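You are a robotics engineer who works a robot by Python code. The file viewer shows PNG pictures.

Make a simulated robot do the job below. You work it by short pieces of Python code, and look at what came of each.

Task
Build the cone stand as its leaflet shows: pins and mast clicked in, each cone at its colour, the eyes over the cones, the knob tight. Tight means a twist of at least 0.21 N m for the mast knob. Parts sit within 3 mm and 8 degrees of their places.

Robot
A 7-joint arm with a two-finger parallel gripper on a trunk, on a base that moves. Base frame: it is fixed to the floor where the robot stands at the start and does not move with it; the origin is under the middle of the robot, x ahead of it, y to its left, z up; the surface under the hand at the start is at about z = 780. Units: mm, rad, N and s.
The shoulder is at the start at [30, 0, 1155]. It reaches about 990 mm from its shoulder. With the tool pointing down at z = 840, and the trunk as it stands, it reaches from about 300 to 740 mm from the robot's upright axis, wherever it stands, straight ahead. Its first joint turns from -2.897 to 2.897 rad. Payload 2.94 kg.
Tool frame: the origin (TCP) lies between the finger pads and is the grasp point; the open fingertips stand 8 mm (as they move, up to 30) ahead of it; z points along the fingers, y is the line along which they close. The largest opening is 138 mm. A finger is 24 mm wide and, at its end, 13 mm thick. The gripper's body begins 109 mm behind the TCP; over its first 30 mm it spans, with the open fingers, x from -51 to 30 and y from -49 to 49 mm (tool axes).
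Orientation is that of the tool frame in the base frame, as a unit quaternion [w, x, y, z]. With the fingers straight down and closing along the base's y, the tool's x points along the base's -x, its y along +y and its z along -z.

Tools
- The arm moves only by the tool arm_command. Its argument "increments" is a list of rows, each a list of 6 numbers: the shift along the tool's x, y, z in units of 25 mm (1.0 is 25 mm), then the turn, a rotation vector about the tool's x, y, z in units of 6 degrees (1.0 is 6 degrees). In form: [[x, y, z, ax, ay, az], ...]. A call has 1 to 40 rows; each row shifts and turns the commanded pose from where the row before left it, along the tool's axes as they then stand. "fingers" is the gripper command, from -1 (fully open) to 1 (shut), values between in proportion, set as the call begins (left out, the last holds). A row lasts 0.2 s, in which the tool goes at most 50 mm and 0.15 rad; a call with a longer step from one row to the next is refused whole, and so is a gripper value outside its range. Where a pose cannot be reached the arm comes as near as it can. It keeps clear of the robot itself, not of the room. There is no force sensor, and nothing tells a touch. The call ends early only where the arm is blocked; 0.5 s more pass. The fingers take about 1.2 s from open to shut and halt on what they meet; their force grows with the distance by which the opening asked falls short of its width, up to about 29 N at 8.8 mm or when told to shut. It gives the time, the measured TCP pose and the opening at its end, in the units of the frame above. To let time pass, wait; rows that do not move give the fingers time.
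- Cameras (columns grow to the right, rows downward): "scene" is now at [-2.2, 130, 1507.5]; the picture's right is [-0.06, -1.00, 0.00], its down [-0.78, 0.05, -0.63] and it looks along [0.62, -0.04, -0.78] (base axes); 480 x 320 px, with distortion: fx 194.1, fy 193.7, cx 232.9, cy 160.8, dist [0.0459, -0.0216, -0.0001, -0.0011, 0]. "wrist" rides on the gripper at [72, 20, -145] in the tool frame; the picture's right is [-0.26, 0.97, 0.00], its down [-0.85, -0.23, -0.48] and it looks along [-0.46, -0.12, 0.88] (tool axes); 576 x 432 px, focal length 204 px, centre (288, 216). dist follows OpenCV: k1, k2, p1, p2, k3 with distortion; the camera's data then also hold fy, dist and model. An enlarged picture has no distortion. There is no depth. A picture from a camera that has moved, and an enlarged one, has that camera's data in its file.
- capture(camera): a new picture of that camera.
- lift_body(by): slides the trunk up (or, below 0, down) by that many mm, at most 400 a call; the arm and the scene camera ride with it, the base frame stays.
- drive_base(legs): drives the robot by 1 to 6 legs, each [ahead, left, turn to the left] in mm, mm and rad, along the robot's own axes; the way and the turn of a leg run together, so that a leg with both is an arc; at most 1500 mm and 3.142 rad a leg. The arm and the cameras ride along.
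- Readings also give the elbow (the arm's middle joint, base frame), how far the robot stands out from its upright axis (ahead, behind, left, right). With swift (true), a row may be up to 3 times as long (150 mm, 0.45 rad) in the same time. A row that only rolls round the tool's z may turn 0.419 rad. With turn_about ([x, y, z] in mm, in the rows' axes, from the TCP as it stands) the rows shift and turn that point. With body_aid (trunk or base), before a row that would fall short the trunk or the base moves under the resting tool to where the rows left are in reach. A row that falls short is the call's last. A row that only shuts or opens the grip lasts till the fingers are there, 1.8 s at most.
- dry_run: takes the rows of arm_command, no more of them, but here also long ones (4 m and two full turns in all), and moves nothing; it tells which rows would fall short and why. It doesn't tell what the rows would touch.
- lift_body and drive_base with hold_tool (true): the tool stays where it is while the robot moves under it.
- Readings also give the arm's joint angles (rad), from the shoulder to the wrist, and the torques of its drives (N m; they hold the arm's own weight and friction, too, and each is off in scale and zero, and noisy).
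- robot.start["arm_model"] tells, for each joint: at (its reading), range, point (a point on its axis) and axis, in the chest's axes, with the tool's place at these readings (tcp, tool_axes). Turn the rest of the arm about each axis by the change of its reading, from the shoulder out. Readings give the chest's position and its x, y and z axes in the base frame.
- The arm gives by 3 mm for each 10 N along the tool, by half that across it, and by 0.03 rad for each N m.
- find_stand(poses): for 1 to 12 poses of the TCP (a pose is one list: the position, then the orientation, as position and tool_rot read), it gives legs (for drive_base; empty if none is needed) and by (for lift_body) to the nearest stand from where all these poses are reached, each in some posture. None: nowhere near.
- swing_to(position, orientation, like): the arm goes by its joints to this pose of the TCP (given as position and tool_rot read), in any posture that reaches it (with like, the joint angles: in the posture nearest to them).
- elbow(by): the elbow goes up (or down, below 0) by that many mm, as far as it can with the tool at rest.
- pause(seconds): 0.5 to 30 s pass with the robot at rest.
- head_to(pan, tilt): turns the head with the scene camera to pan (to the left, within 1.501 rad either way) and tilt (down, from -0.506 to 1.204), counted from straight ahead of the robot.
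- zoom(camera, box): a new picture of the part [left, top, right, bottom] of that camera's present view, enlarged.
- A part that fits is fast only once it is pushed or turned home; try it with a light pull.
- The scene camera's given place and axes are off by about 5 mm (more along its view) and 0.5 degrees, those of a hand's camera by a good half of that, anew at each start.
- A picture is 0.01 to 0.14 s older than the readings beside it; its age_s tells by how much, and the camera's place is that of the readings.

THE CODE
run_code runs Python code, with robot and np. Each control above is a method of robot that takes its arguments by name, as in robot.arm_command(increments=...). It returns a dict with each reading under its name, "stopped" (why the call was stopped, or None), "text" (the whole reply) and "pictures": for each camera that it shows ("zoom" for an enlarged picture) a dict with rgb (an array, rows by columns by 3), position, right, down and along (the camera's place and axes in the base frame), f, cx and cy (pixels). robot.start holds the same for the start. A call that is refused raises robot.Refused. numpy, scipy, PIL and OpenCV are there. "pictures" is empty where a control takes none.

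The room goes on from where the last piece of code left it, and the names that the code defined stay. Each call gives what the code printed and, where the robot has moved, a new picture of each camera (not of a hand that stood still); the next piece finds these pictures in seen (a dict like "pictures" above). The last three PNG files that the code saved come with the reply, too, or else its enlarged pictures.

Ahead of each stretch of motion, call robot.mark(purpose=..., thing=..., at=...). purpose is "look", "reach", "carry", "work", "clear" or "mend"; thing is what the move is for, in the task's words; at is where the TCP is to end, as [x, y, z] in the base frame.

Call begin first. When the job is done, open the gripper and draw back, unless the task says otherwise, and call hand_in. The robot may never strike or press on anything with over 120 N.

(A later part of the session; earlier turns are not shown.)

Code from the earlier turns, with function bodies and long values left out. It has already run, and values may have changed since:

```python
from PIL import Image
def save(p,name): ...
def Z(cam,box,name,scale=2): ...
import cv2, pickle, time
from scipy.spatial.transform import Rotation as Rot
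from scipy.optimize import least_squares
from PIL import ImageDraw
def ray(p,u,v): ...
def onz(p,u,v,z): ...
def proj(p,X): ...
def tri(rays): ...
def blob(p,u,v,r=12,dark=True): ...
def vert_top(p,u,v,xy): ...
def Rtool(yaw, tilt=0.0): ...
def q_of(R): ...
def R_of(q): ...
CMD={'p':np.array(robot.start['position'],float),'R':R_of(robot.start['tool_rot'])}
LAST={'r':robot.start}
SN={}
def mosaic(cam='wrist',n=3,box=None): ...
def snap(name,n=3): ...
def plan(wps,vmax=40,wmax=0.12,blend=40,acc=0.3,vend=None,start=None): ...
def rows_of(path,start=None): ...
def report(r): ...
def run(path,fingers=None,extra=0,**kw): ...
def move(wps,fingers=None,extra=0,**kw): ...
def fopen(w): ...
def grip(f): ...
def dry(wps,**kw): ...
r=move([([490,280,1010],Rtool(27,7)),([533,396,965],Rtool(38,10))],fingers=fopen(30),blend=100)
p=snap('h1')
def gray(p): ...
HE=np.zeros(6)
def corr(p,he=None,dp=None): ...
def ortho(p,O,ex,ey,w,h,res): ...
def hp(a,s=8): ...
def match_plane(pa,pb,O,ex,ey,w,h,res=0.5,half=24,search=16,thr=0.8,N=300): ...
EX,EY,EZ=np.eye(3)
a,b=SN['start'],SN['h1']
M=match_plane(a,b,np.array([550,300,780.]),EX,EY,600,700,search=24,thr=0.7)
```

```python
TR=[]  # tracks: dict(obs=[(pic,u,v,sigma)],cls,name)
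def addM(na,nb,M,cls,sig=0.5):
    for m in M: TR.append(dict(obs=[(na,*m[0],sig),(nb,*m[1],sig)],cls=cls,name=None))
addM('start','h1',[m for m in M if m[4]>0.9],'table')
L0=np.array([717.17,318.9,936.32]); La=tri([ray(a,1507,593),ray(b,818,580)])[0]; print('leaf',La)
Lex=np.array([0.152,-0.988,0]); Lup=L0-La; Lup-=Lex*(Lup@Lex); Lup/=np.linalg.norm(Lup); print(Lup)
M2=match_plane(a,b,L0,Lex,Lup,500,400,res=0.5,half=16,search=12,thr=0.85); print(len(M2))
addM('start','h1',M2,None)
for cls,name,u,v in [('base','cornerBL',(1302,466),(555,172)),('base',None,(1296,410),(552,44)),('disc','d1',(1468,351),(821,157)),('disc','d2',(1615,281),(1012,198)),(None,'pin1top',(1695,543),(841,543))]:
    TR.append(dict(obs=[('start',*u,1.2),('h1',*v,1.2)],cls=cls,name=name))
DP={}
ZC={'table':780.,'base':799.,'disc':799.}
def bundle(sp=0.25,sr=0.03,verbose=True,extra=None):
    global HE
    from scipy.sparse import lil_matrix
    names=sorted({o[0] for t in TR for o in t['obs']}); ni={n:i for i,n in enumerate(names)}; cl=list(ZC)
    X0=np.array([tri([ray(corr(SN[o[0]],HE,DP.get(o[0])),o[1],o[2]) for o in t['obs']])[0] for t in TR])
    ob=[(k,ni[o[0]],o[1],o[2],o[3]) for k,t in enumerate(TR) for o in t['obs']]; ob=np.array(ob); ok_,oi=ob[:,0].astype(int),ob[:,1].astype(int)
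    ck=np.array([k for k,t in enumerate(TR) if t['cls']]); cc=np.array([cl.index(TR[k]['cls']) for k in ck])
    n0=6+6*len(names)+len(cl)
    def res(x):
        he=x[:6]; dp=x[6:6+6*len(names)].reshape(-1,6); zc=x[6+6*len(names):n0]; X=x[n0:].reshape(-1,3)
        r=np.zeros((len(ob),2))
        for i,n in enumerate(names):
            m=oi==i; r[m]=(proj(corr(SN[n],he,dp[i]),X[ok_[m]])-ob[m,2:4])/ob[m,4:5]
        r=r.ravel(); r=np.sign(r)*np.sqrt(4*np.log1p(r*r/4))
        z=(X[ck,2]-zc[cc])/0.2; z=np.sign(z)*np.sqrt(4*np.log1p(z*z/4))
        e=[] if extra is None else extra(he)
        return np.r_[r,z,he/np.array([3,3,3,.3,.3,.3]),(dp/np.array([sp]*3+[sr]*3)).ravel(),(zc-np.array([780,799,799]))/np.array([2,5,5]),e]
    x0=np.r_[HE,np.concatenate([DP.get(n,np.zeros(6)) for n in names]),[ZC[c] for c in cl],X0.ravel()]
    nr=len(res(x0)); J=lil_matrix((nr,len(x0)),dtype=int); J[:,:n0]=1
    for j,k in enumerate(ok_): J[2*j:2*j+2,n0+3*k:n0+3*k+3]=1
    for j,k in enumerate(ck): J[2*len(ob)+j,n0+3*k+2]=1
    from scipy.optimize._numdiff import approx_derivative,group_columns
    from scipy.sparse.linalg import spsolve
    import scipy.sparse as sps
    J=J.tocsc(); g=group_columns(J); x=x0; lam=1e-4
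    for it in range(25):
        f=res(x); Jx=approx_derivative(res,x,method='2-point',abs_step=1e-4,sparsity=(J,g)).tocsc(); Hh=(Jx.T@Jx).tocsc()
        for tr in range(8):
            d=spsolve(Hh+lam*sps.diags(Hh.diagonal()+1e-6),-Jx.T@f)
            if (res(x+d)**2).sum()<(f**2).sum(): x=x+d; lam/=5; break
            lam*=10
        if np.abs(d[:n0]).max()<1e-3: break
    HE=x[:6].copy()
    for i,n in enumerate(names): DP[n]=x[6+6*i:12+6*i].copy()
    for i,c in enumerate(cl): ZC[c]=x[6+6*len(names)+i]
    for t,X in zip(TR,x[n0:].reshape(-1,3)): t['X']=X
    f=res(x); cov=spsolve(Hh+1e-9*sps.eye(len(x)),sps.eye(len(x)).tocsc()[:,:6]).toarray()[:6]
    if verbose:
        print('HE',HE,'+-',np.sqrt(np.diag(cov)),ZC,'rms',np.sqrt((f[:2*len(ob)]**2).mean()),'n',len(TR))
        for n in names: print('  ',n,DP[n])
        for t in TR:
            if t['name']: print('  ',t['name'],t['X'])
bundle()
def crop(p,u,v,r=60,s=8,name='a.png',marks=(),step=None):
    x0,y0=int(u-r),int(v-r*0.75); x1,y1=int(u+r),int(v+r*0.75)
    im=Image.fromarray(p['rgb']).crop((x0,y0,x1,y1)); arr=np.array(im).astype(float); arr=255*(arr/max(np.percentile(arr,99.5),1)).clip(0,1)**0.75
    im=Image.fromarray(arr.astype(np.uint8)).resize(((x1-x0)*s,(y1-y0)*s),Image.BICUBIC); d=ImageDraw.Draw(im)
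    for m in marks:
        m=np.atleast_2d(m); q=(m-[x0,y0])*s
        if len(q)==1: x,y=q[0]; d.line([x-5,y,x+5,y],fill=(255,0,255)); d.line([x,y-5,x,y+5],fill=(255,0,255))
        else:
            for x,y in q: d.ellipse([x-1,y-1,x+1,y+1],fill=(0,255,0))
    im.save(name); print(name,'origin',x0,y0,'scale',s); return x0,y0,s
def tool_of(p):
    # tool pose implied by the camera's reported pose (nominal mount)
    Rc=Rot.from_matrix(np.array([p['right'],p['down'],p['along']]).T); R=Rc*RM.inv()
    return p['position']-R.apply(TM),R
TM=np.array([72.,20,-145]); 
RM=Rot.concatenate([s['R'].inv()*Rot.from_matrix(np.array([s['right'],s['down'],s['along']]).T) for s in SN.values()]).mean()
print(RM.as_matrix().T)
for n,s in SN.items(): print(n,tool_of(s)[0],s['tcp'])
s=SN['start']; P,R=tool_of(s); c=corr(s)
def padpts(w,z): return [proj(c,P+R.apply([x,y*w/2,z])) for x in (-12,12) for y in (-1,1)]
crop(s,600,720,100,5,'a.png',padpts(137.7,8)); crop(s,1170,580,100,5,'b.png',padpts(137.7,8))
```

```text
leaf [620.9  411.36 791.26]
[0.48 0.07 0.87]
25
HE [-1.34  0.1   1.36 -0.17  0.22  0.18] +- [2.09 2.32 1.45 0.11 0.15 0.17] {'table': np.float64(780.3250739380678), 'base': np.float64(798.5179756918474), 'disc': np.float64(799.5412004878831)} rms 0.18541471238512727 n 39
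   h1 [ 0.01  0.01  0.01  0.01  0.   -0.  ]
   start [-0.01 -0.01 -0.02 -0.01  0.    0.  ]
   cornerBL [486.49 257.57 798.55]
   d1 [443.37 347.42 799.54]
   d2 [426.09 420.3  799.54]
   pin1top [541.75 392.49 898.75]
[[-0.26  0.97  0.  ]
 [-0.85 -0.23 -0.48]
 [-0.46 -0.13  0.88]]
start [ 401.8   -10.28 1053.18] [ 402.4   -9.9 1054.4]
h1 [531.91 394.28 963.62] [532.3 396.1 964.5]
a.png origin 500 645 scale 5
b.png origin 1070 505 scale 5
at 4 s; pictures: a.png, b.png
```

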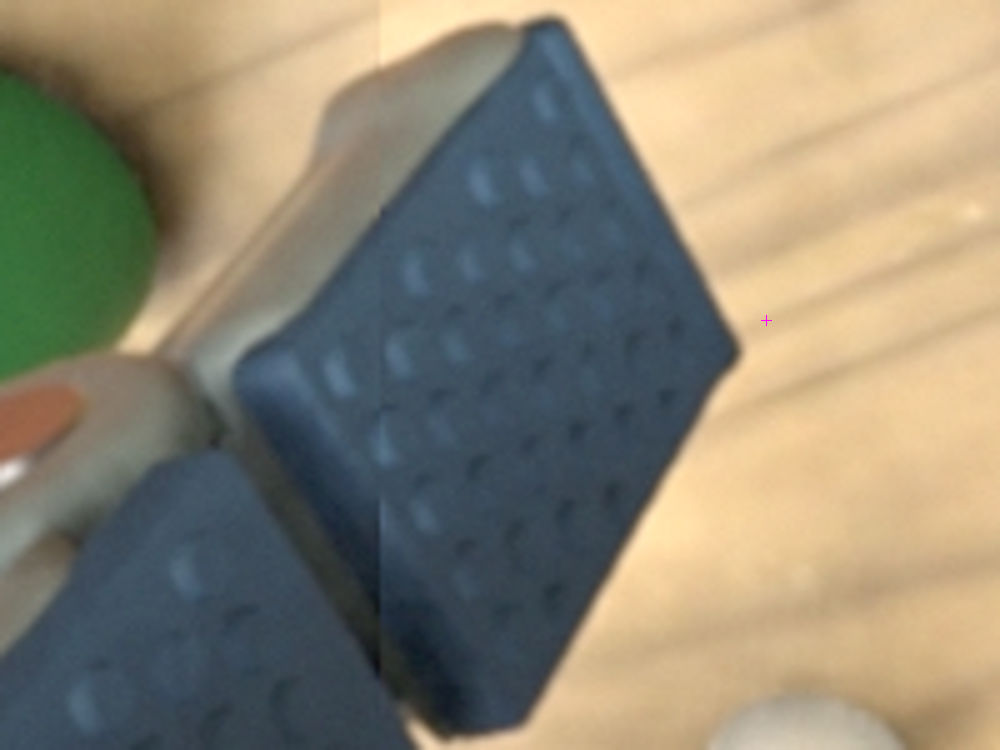

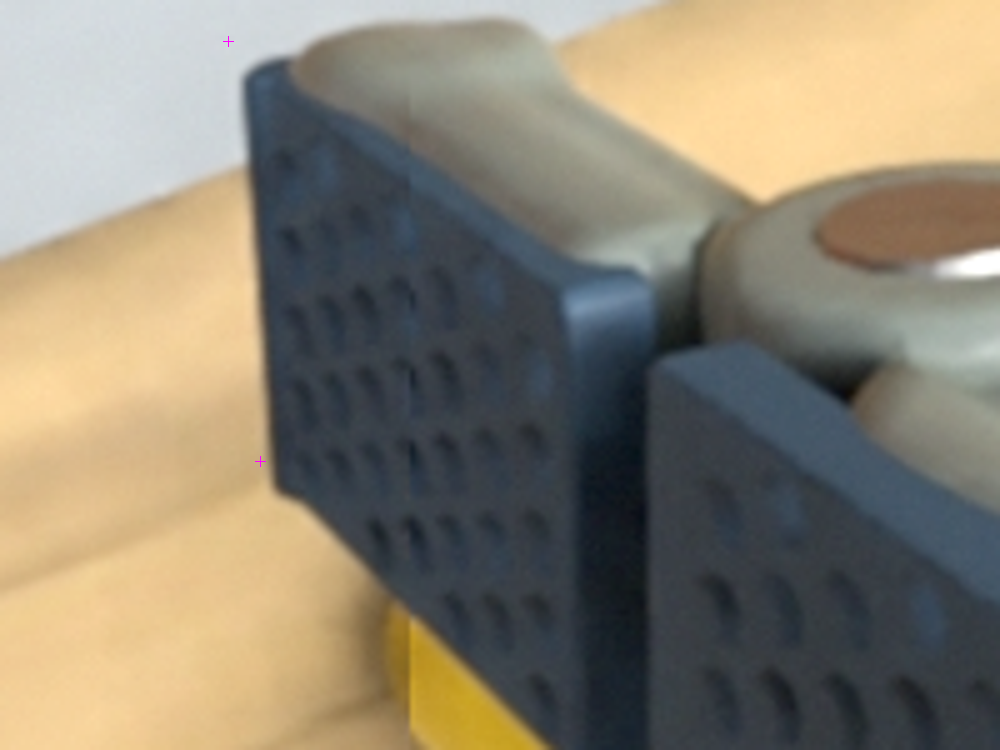

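```python
def C(n): return corr(SN[n],HE,DP.get(n))
c=C('h1')
for u in [(837,443),(935,468),(1028,491),(1115,514)]: print(onz(c,*u,800.5))
for u in [(841,544),(1092,595),(1204,617)]: print(onz(c,*u,899))
cs=C('start')
for k,u in dict(R=(1204,378),Y=(1073,434),B=(952,486),G=(839,534),M=(1036,541)).items():
    bb=blob(cs,*u,14); print(k,onz(cs,bb[0],bb[1],798.5))
def circ(X,r,n=24,ax=None):
    t=np.linspace(0,2*np.pi,n,endpoint=False); return np.array(X)+r*np.c_[np.cos(t),np.sin(t),0*t]
crop(c,900,500,110,5,'a.png',[proj(c,circ([541.7,392.5,800.5],7)),proj(c,circ([541.7,392.5,896],4))])
```

```text
[541.19 391.95 800.5 ]
[534.58 441.66 800.5 ]
[527.55 491.85 800.5 ]
[521.24 542.38 800.5 ]
[542.07 392.58 899.  ]
[527.06 490.83 899.  ]
[519.2  540.06 899.  ]
R [417.12 198.09 798.5 ]
Y [428.69 118.72 798.5 ]
B [440.32  39.32 798.5 ]
G [451.91 -40.01 798.5 ]
M [492.02  87.45 798.5 ]
a.png origin 790 417 scale 5
at 4 s; pictures: a.png
```

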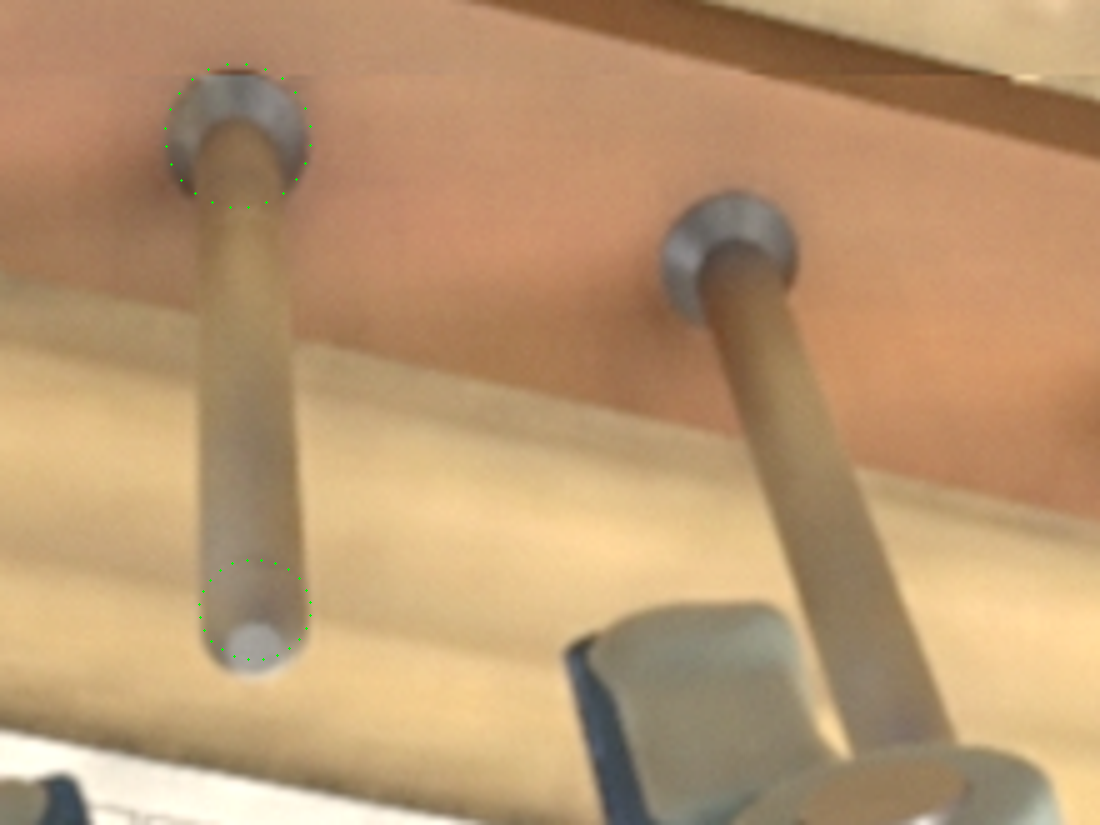

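```python
robot.mark(purpose='reach',thing='pin 1',at=[540.4,391.6,890])
R1=Rtool(38,10)
r=move([([540.4,391.6,935],R1),([540.4,391.6,890],R1)],vmax=25,blend=15)
p=snap('g1'); save(p,'a.png'); print(tool_of(p)[0])
```

```text
t 5.4 pos [540.3, 391.3, 891.0] err [-0.1 -0.3  1. ] rot err [-0.05  0.03 -0.04] grip 29.3 stopped None q [-0.532, 0.908, 0.199, 1.354, -0.236, 0.728, 0.143] chest z 1154.5
[538.86 392.51 889.73]
at 5 s; pictures: scene, wrist, a.png
```

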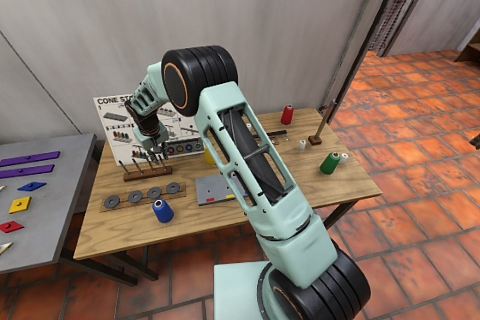

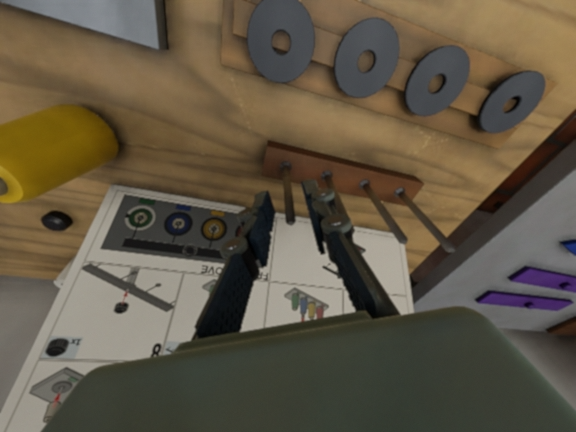

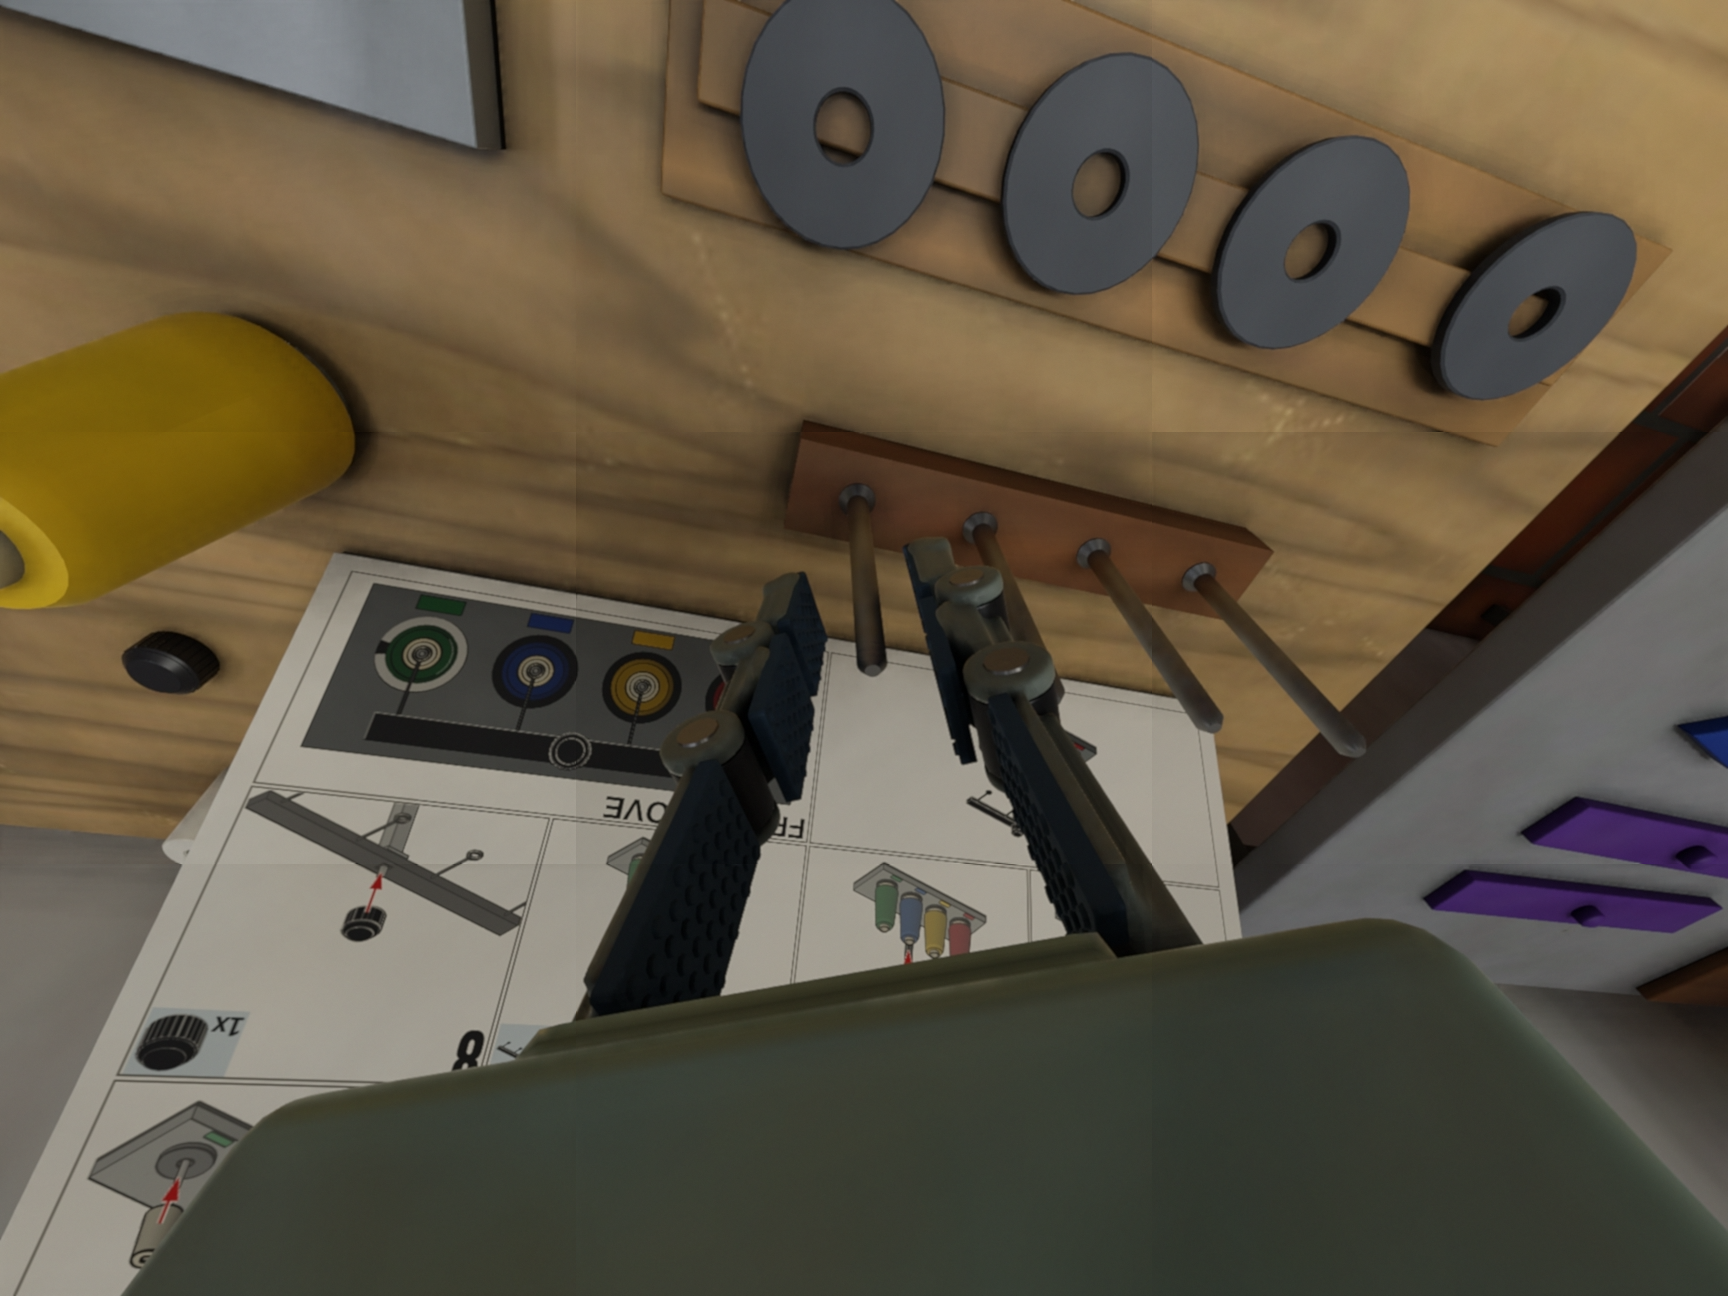

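```python
def link(na,nb,planes,thr=0.9,maxn=25):
    A,B=C(na),C(nb); tot=[]
    for cls in planes:
        if cls=='table': M=match_plane(A,B,np.array([550,100,ZC['table']]),EX,EY,650,1150,search=12,thr=thr)
        elif cls=='leaf': M=match_plane(A,B,L0,Lex,Lup,500,400,res=0.5,half=16,search=10,thr=thr)
        elif cls=='base': M=match_plane(A,B,np.array([445,80,ZC['base']]),EX,EY,220,380,res=0.4,half=20,search=12,thr=thr)
        elif cls=='disc': M=match_plane(A,B,np.array([420,465,ZC['disc']]),EX,EY,140,340,res=0.4,half=25,search=10,thr=thr)
        if len(M)>=3:
            d=np.array([m[3] for m in M]); med=np.median(d,0); M=[m for m in M if np.linalg.norm(m[3]-med)<1.5]
        M=M[:maxn]
        addM(na,nb,M,{'leaf':None,'disc':None}.get(cls,cls)); tot.append((cls,len(M),np.round(np.median([m[3] for m in M],0),2) if M else None))
    print(na,nb,tot)
link('h1','g1',['table','leaf','disc']); link('start','g1',['table','leaf'])
for t in TR:
    if t['name']=='pin1top': t['obs'].append(('g1',872,670,1.0))
bundle(0.7,0.05)
for n in SN: print(n,'BA tcp',tool_of(SN[n])[0]+DP[n][:3],'cam',tool_of(SN[n])[0],'read',SN[n]['tcp'])
c=C('g1'); P,R=tool_of(SN['g1']); P=P+DP['g1'][:3]
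X=[t['X'] for t in TR if t['name']=='pin1top'][0]; print('pin top in tool',R.inv().apply(X-P))
crop(c,865,620,120,5,'a.png',padpts(29.3,29)+[proj(c,X)])
```

```text
h1 g1 [('table', 25, array([-1.04,  2.5 ,  0.  ])), ('leaf', 25, array([-0.44,  2.16, -0.23])), ('disc', 25, array([-0.95,  2.19,  0.  ]))]
start g1 [('table', 5, array([-1.07,  2.26,  0.  ])), ('leaf', 3, array([-0.81,  3.79, -0.41]))]
HE [-1.14 -1.56  0.48 -0.23  0.29  0.11] +- [2.19 2.27 1.57 0.12 0.16 0.18] {'table': np.float64(780.5576851830397), 'base': np.float64(798.7130320622416), 'disc': np.float64(799.6757404150995)} rms 0.4543262090930381 n 122
   g1 [ 0.39 -1.21 -0.34  0.02 -0.07  0.01]
   h1 [-0.31  1.18  0.52  0.01  0.05 -0.  ]
   start [-0.11  0.05 -0.23 -0.    0.02 -0.01]
   cornerBL [484.57 258.5  798.75]
   d1 [441.32 348.26 799.68]
   d2 [423.92 421.12 799.67]
   pin1top [539.79 393.32 899.34]
start BA tcp [ 401.68  -10.23 1052.95] cam [ 401.8   -10.28 1053.18] read [ 402.4   -9.9 1054.4]
h1 BA tcp [531.6  395.46 964.14] cam [531.91 394.28 963.62] read [532.3 396.1 964.5]
g1 BA tcp [539.25 391.3  889.4 ] cam [538.86 392.51 889.73] read [540.3 391.3 891. ]
pin top in tool [-3.33  1.25 -9.52]
a.png origin 745 530 scale 5
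at 5 s; pictures: a.png
```

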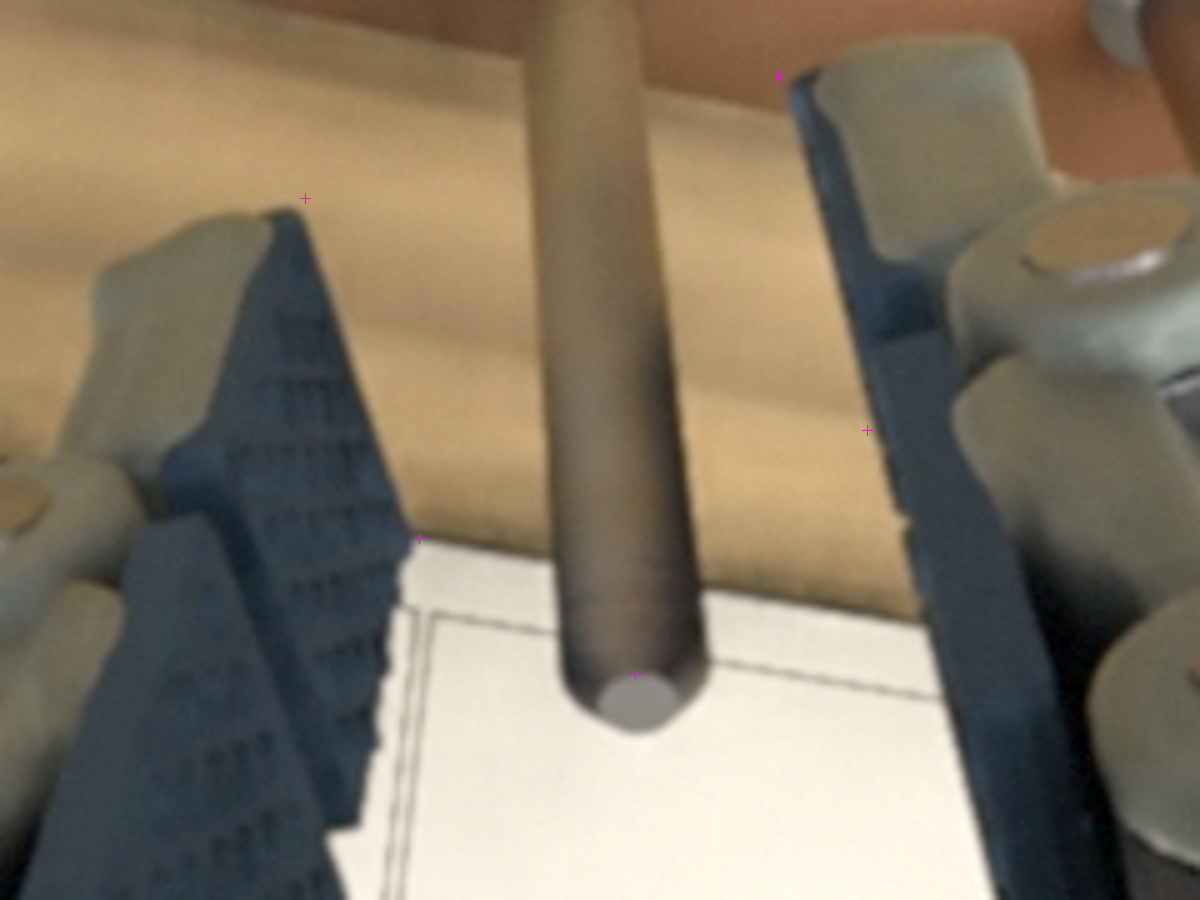

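```python
cs=C('start'); HOLE={}
for k,u in dict(R=(1204,378),Y=(1073,434),B=(952,486),G=(839,534),M=(1036,541)).items():
    bb=blob(cs,*u,14); HOLE[k]=onz(cs,bb[0],bb[1],ZC['base']); print(k,HOLE[k])
SN['start']['cmd']=np.array([402.4,-9.9,1054.4]); SN['h1']['cmd']=np.array([533,396,965.]); SN['g1']['cmd']=CMD['p'].copy()
def snap(name,n=3):
    p=mosaic('wrist',n); r=LAST['r']
    p['tcp']=np.array(r['position'],float); p['R']=R_of(r['tool_rot']); p['grip']=r['grip_width']; p['cmd']=CMD['p'].copy(); p['cmdR']=CMD['R']; p['q']=r['joint angles']; p['tau']=r['joint torques']
    SN[name]=p; return p
def dirv(yaw): return np.array([np.cos(np.radians(yaw)),np.sin(np.radians(yaw)),0])
grip(1)
robot.mark(purpose='carry',thing='pin 1 to the green hole',at=[450,-40,888])
Rg=Rtool(0,10); tg=HOLE['G']-1.7*dirv(0)+[0.8,0.3,0]
r=move([([540.4,391.6,945],R1),([tg[0],tg[1],945],Rg),([tg[0],tg[1],916],Rg)],blend=[22,20])
p=snap('i1'); save(p,'a.png')
```

```text
R [415.27 198.91 798.71]
Y [426.95 119.62 798.71]
B [438.69  40.3  798.71]
G [450.38 -38.94 798.71]
M [490.29  88.48 798.71]
t 6.2 pos [540.2, 391.3, 890.8] err [-0.2 -0.3  0.8] rot err [-0.05  0.03 -0.04] grip 8.1 stopped None q [-0.532, 0.909, 0.199, 1.353, -0.236, 0.728, 0.143] chest z 1154.5
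t 9.9 pos [449.0, -39.0, 914.4] err [-0.48 -0.36 -1.6 ] rot err [ 0.01  0.13 -0.11] grip 8.1 stopped None q [0.155, 0.407, 0.058, 2.224, -0.016, 0.339, -0.087] chest z 1154.5
at 10 s; pictures: scene, wrist, a.png
```

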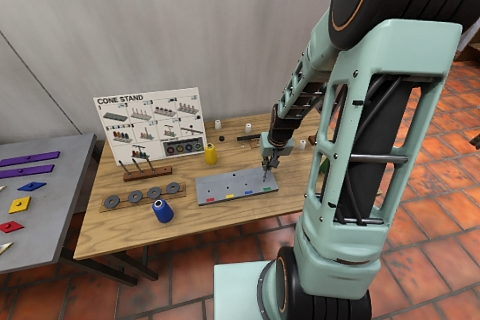

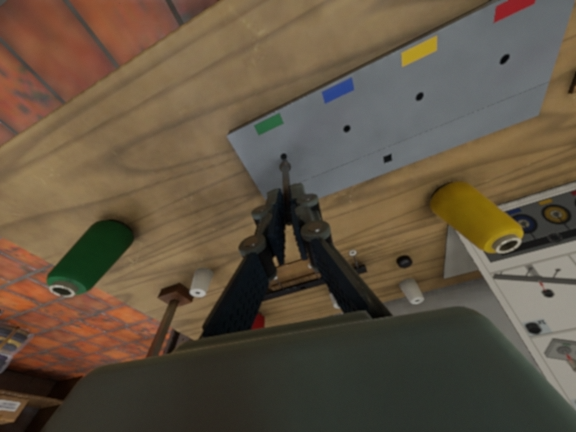

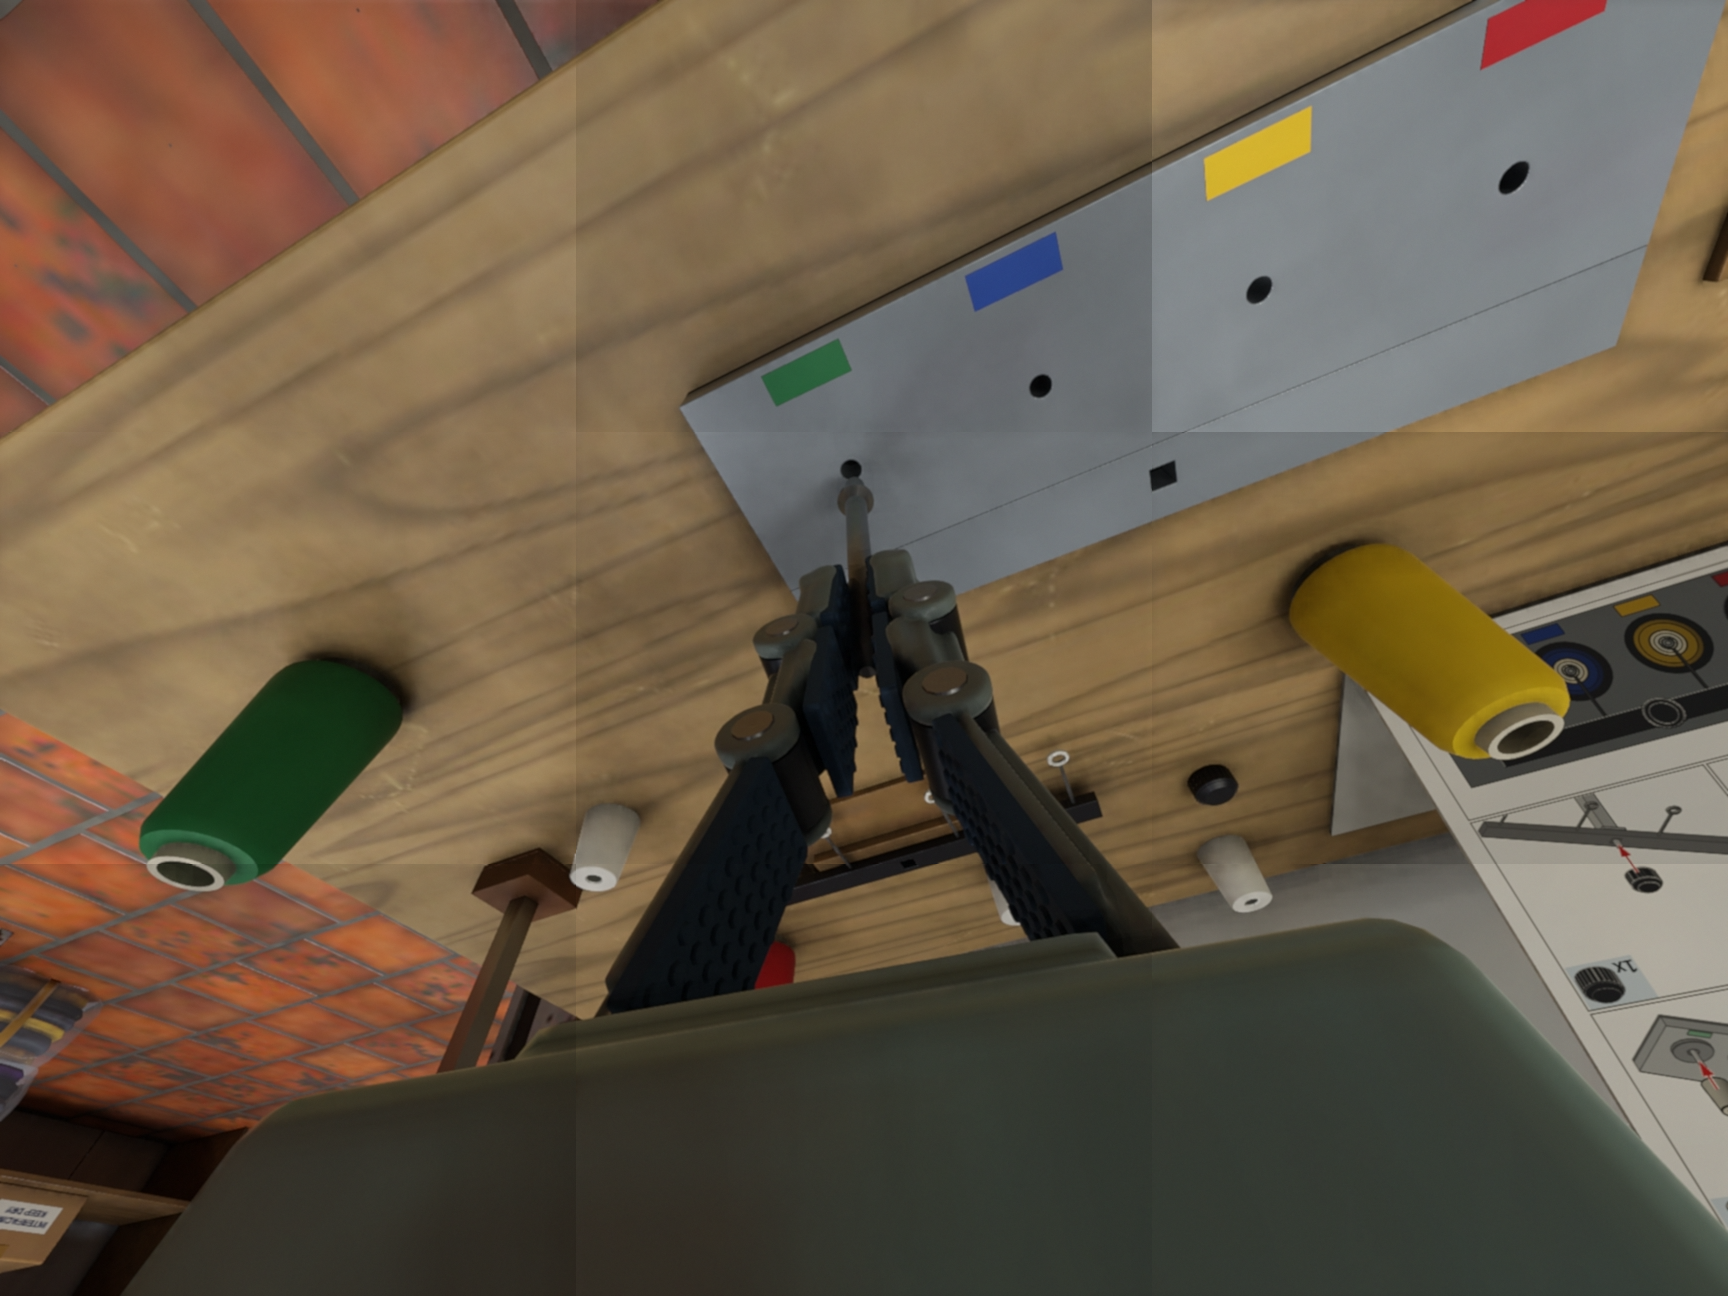

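```python
def prior(n):
    s=SN[n]
    if 'pos0' not in s: s['pos0']=s['position'].copy()
    s['position']=s['pos0']; Pc,R=tool_of(s)
    P=(0.2*Pc+0.5*s['tcp']+0.3*s['cmd']) if s.get('free',True) else (0.25*Pc+0.75*s['tcp'])
    s['position']=P+R.apply(TM); DP.pop(n,None)
for n in SN: prior(n)
for t in TR:
    if t['name']=='pin1top': t['obs'][-1]=('g1',872.4,670.4,1.0); t['name']=None; t['obs']=t['obs'][:1]+t['obs'][1:]
h_i1=dict(R=(1514,177),Y=(1259,289),B=(1040,385),M=(1163,475))
for k,u in dict(R=(1204,378),Y=(1073,434),B=(952,486),M=(1036,541)).items():
    TR.append(dict(obs=[('start',*blob(SN['start'],*u,14)[:2],0.3),('i1',*blob(SN['i1'],*h_i1[k],24)[:2],0.3)],cls='base',name='h'+k))
link('start','i1',['table','base','leaf']); link('h1','i1',['table','leaf']); link('g1','i1',['table','leaf'])
bundle(0.45,0.05)
zw=Z('wrist',[236,126,332,198],'a.png')
zs=Z('scene',[244,160,304,200],'b.png')
```

```text
start i1 [('table', 25, array([-1.94,  0.15,  0.  ])), ('base', 12, array([-2.05,  0.35,  0.  ])), ('leaf', 0, None)]
h1 i1 [('table', 4, array([-2.53,  0.9 ,  0.  ])), ('leaf', 25, array([-0.93,  1.59, -1.17]))]
g1 i1 [('table', 3, array([-2.22,  0.76,  0.  ])), ('leaf', 25, array([-0.93,  1.81, -1.14]))]
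HE [-0.76 -2.42  0.52 -0.16  0.18  0.27] +- [1.92 1.53 1.39 0.08 0.12 0.15] {'table': np.float64(780.7849678986602), 'base': np.float64(800.2115210331789), 'disc': np.float64(810.6608806373799)} rms 0.37699839689423303 n 220
   g1 [-0.04 -0.12 -0.35  0.04 -0.05  0.01]
   h1 [-0.02  0.11  0.31  0.    0.06 -0.01]
   i1 [ 0.44 -0.16  0.31 -0.01 -0.04 -0.04]
   start [-0.44  0.13 -0.29 -0.02  0.05  0.03]
   cornerBL [483.76 258.89 800.19]
   d1 [440.93 348.62 799.92]
   d2 [423.76 421.59 799.79]
   hR [414.24 198.94 800.24]
   hY [425.71 119.86 800.22]
   hB [437.17  40.76 800.21]
   hM [488.7   88.6  800.21]
at 10 s; pictures: a.png, b.png
```

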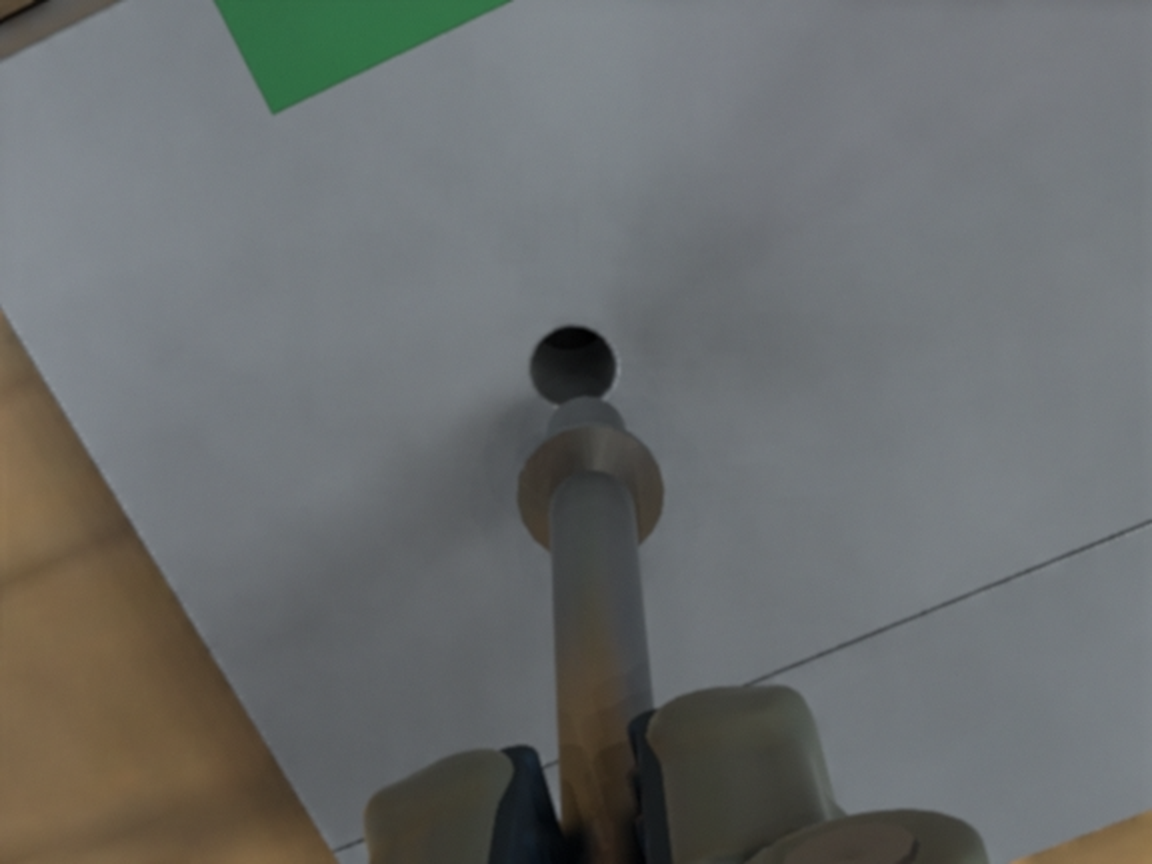

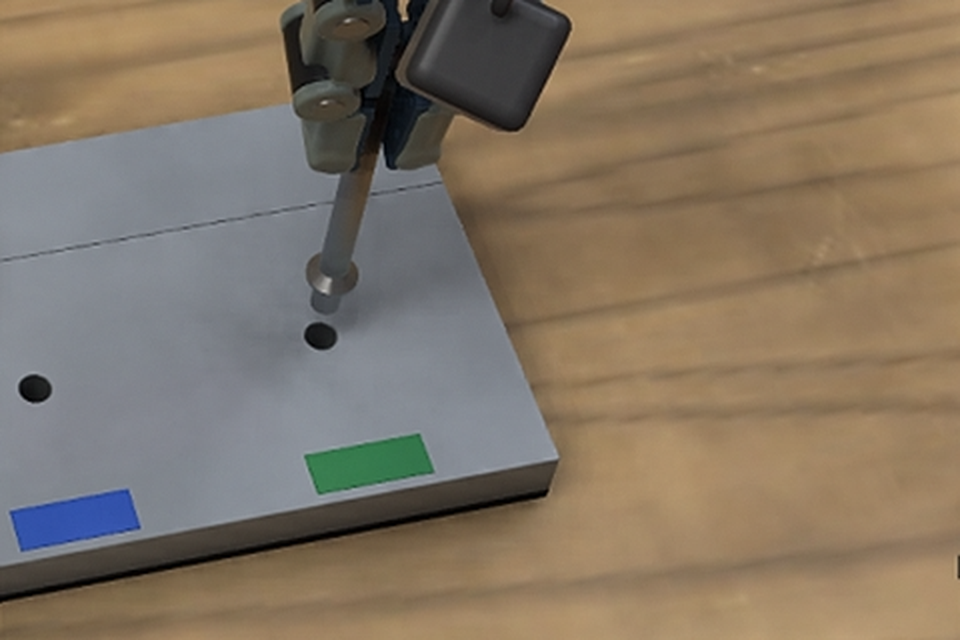

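```python
ZC['disc']=799.9
def CZ(z,n):
    q=dict(z); c=C(n)
    for k in ('position','right','down','along'): q[k]=c[k]
    q.pop('_g',None); return q
def TP(n):
    s=SN[n]; P,R=tool_of(s); d=DP.get(n,np.zeros(6)); return P+d[:3],Rot.from_rotvec(np.radians(d[3:]))*R
def fit_circle(p,X0,r0,arcs=((0,360),),free_r=True,span=5,sign=0,nrm=None,chan=None,n=72,it=3,ret=False):
    # horizontal circle at height X0[2]; edges searched along the image normals
    g=cv2.GaussianBlur(p['rgb'].astype(np.float32),(0,0),0.8); X=np.array(X0,float); r=r0
    if chan is not None: g=(g@np.array(chan,np.float32))[...,None]
    from scipy.ndimage import map_coordinates
    v=X[:2]-p['position'][:2]; a0=np.arctan2(-v[1],-v[0])   # 0 deg = side nearest to the camera
    t=np.concatenate([np.radians(np.arange(a,b,360/n)) for a,b in arcs])+a0
    for k in range(it):
        e=np.c_[np.cos(t),np.sin(t),0*t]; U=proj(p,X+r*e); N=proj(p,X+(r+0.1)*e)-U; N/=np.linalg.norm(N,axis=1)[:,None]
        s=np.arange(-span,span+.01,0.25); Q=U[:,None]+s[None,:,None]*N[:,None]
        V=np.stack([map_coordinates(g[...,c],[Q[...,1]-.5,Q[...,0]-.5],order=3,mode='nearest') for c in range(g.shape[2])],-1)
        G=np.gradient(V,axis=1); G=np.linalg.norm(G,axis=2) if sign==0 else sign*G.mean(2)
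        j=G.argmax(1); E=Q[np.arange(len(t)),j]; W=np.array([onz(p,*q,X[2])[:2] for q in E])
        f=lambda x:(np.linalg.norm(W-x[:2],axis=1)-(x[2] if free_r else r0))
        o=least_squares(f,np.r_[X[:2],r],loss='cauchy',f_scale=0.12); X[:2]=o.x[:2]; r=o.x[2] if free_r else r0
        span=max(2.5,span*0.6)
    out=(X,round(float(r),2),round(float(np.median(np.abs(o.fun))),3))
    return out+(E,) if ret else out
cw=CZ(zw,'i1'); P,R=TP('i1'); Pg,_=TP('g1'); print(P,Pg)
zc=801.0+P[2]-Pg[2]
H=fit_circle(cw,onz(cw,287,183,ZC['base']),4.5,((-130,130),)); print('hole',H)
K=fit_circle(cw,onz(cw,295,247,zc),7,((35,130),(-130,-35))); print('collar',K, 'in tool',R.inv().apply(K[0]-P))
Hs=onz(zs,320.5/2,335.5/2,ZC['base']); Ks=onz(zs,332/2,274/2,zc); print('scene diff',Ks-Hs,'wrist diff',K[0]-H[0])
c=C('g1'); Kg=fit_circle(c,onz(c,857,497,801),7,((-130,130),),span=3); print('collar in rack',Kg,TP('g1')[1].inv().apply(Kg[0]-Pg))
crop(cw,290,225,90,6,'a.png',[proj(cw,circ(H[0],H[1])),proj(cw,circ(K[0],K[1])),proj(cw,circ(K[0]-[0,0,12],4)),proj(cw,circ(K[0]+[0,0,4],4))])
print('foot end scene',vert_top(zs,324/2,303/2,Ks))
```

```text
[449.54 -39.15 915.27] [540.   391.51 890.09]
hole (array([448.86, -38.4 , 800.21]), 4.39, 0.002)
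collar (array([451.07, -38.16, 826.18]), 7.01, 0.045) in tool [13.77  0.94 88.04]
scene diff [ 2.43 -0.2  25.97] wrist diff [ 2.22  0.23 25.97]
collar in rack (array([540.02, 393.54, 801.  ]), 7.11, 0.114) [13.96  1.71 88.  ]
a.png origin 200 157 scale 6
foot end scene (array([446.61, -32.56, 812.21]), np.float64(0.3589042120129749))
at 10 s; pictures: a.png
```

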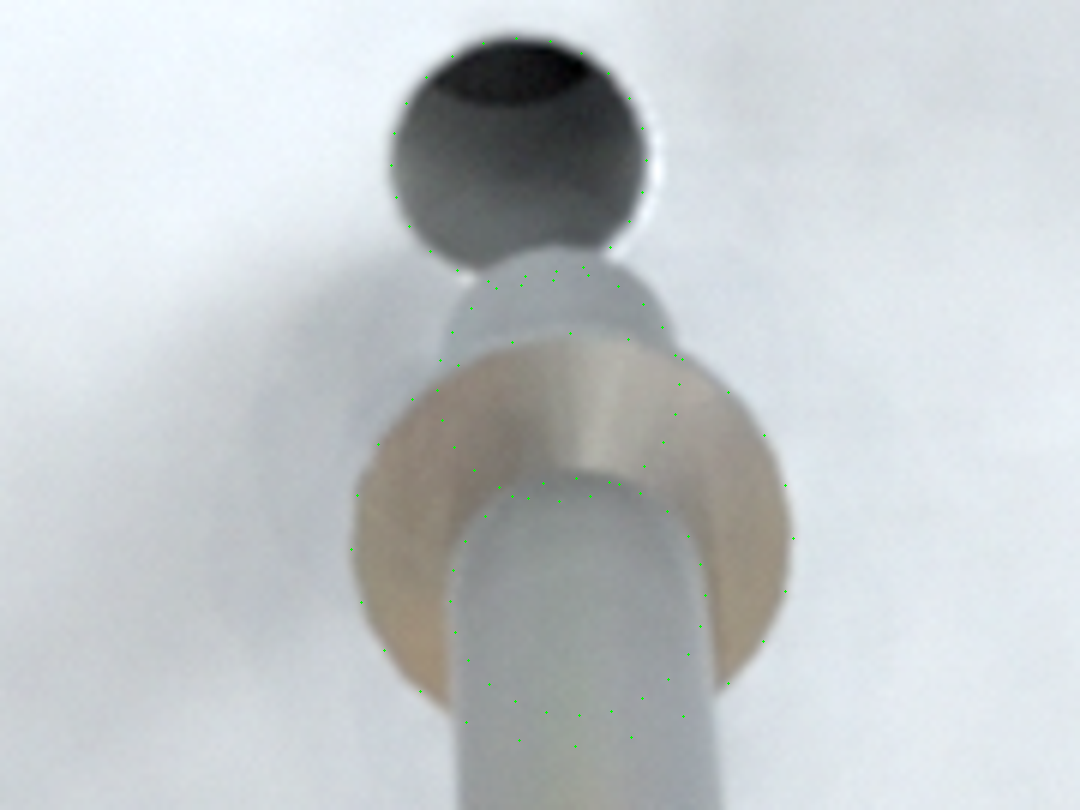

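```python
HOLE['G']=H[0].copy()
for t in TR:
    if t['name'] and t['name'][0]=='h': HOLE[t['name'][1]]=t['X'].copy()
robot.mark(purpose='carry',thing='pin 1 into the green hole',at=[447.5,-38.8,889])
r=move([(CMD['p']+[-2.0,-0.15,-9.5],Rg)],vmax=6)
zw=Z('wrist',[236,126,332,198],'a.png')
zs=Z('scene',[254,170,284,190],'b.png')
p=snap('i1b')
```

```text
t 11.3 pos [447.4, -38.5, 906.2] err [-0.08  0.29 -0.3 ] rot err [ 0.01  0.02 -0.11] grip 8.1 stopped None q [0.154, 0.424, 0.056, 2.236, -0.017, 0.309, -0.087] chest z 1154.5
at 11 s; pictures: scene, wrist, a.png, b.png
```

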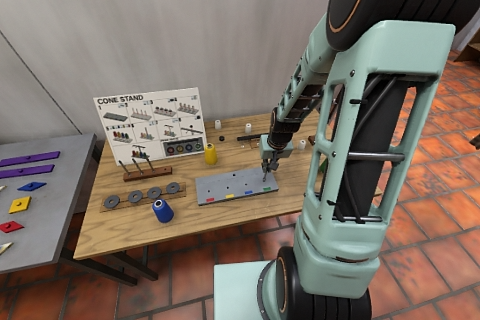

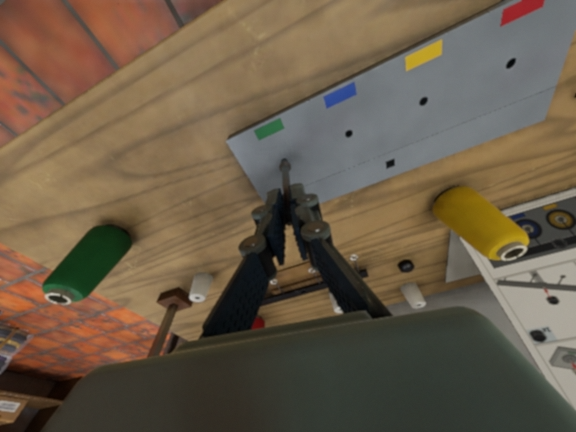

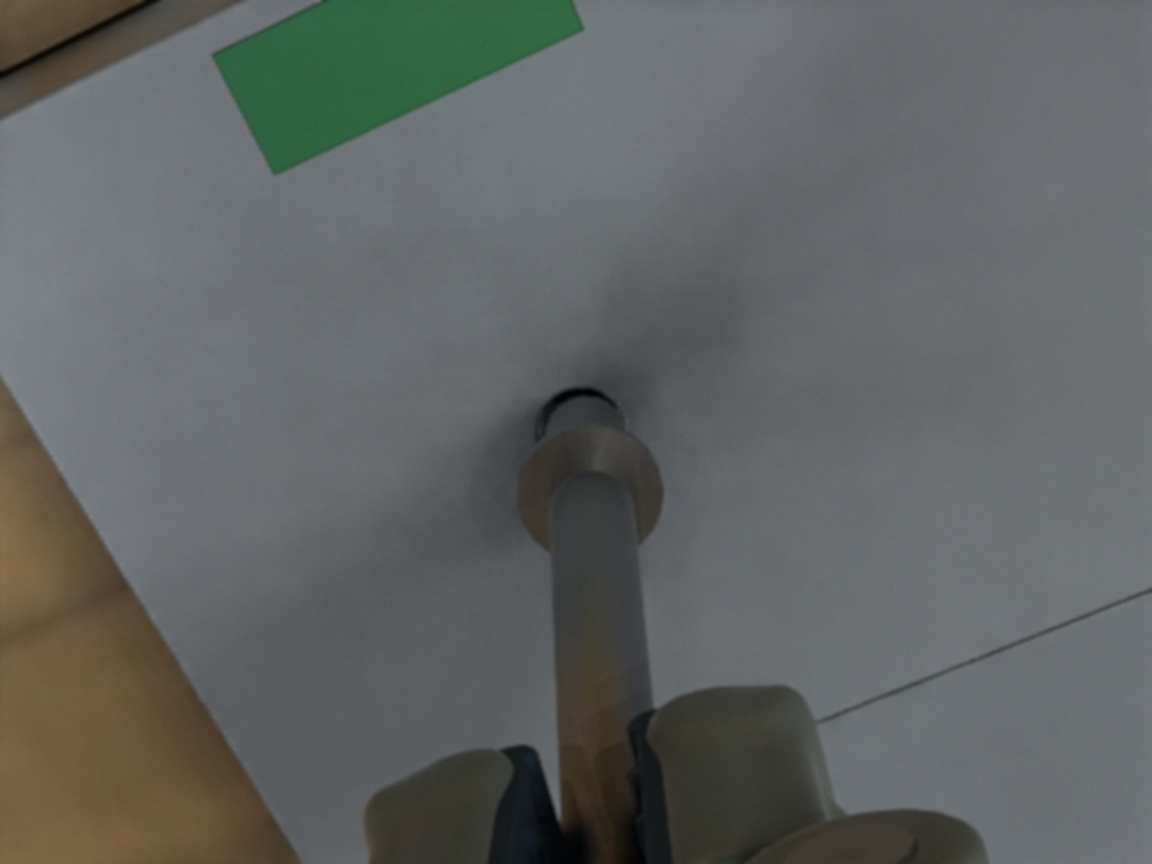

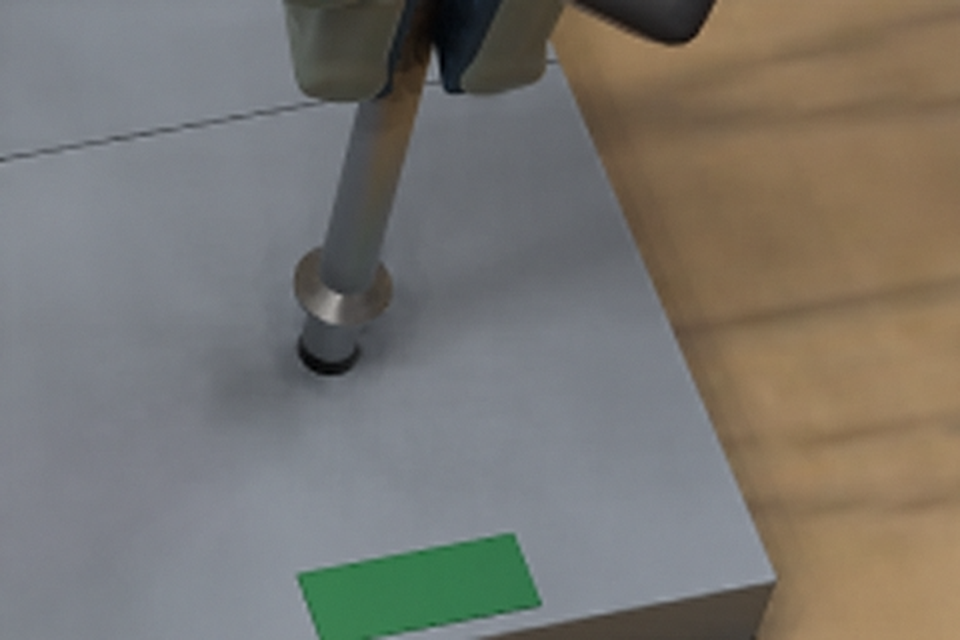

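```python
robot.mark(purpose='work',thing='press pin 1 home',at=[447.5,-39,889])
print(LAST['r']['joint torques'])
p0=CMD['p']+[0,-0.2,0]
r=run([(np.r_[p0[:2],z],Rg) for z in (904.5,901.5,898,894,890,887,885,883.5)],extra=1)
print(r['joint torques'])
zw=Z('wrist',[236,126,332,198],'a.png')
zs=Z('scene',[254,170,284,190],'b.png')
```

```text
[0.73, -8.71, 0.02, -3.02, 0.13, -0.53, -0.16]
t 13.3 pos [449.7, -38.3, 891.8] err [2.22 0.69 8.3 ] rot err [ 0.23 -0.91  0.02] grip 8.1 stopped None q [0.162, 0.468, 0.061, 2.234, -0.017, 0.253, -0.093] chest z 1154.8
[0.92, -2.1, -1.62, 1.45, -0.28, 1.28, -0.15]
at 13 s; pictures: scene, wrist, a.png, b.png
```

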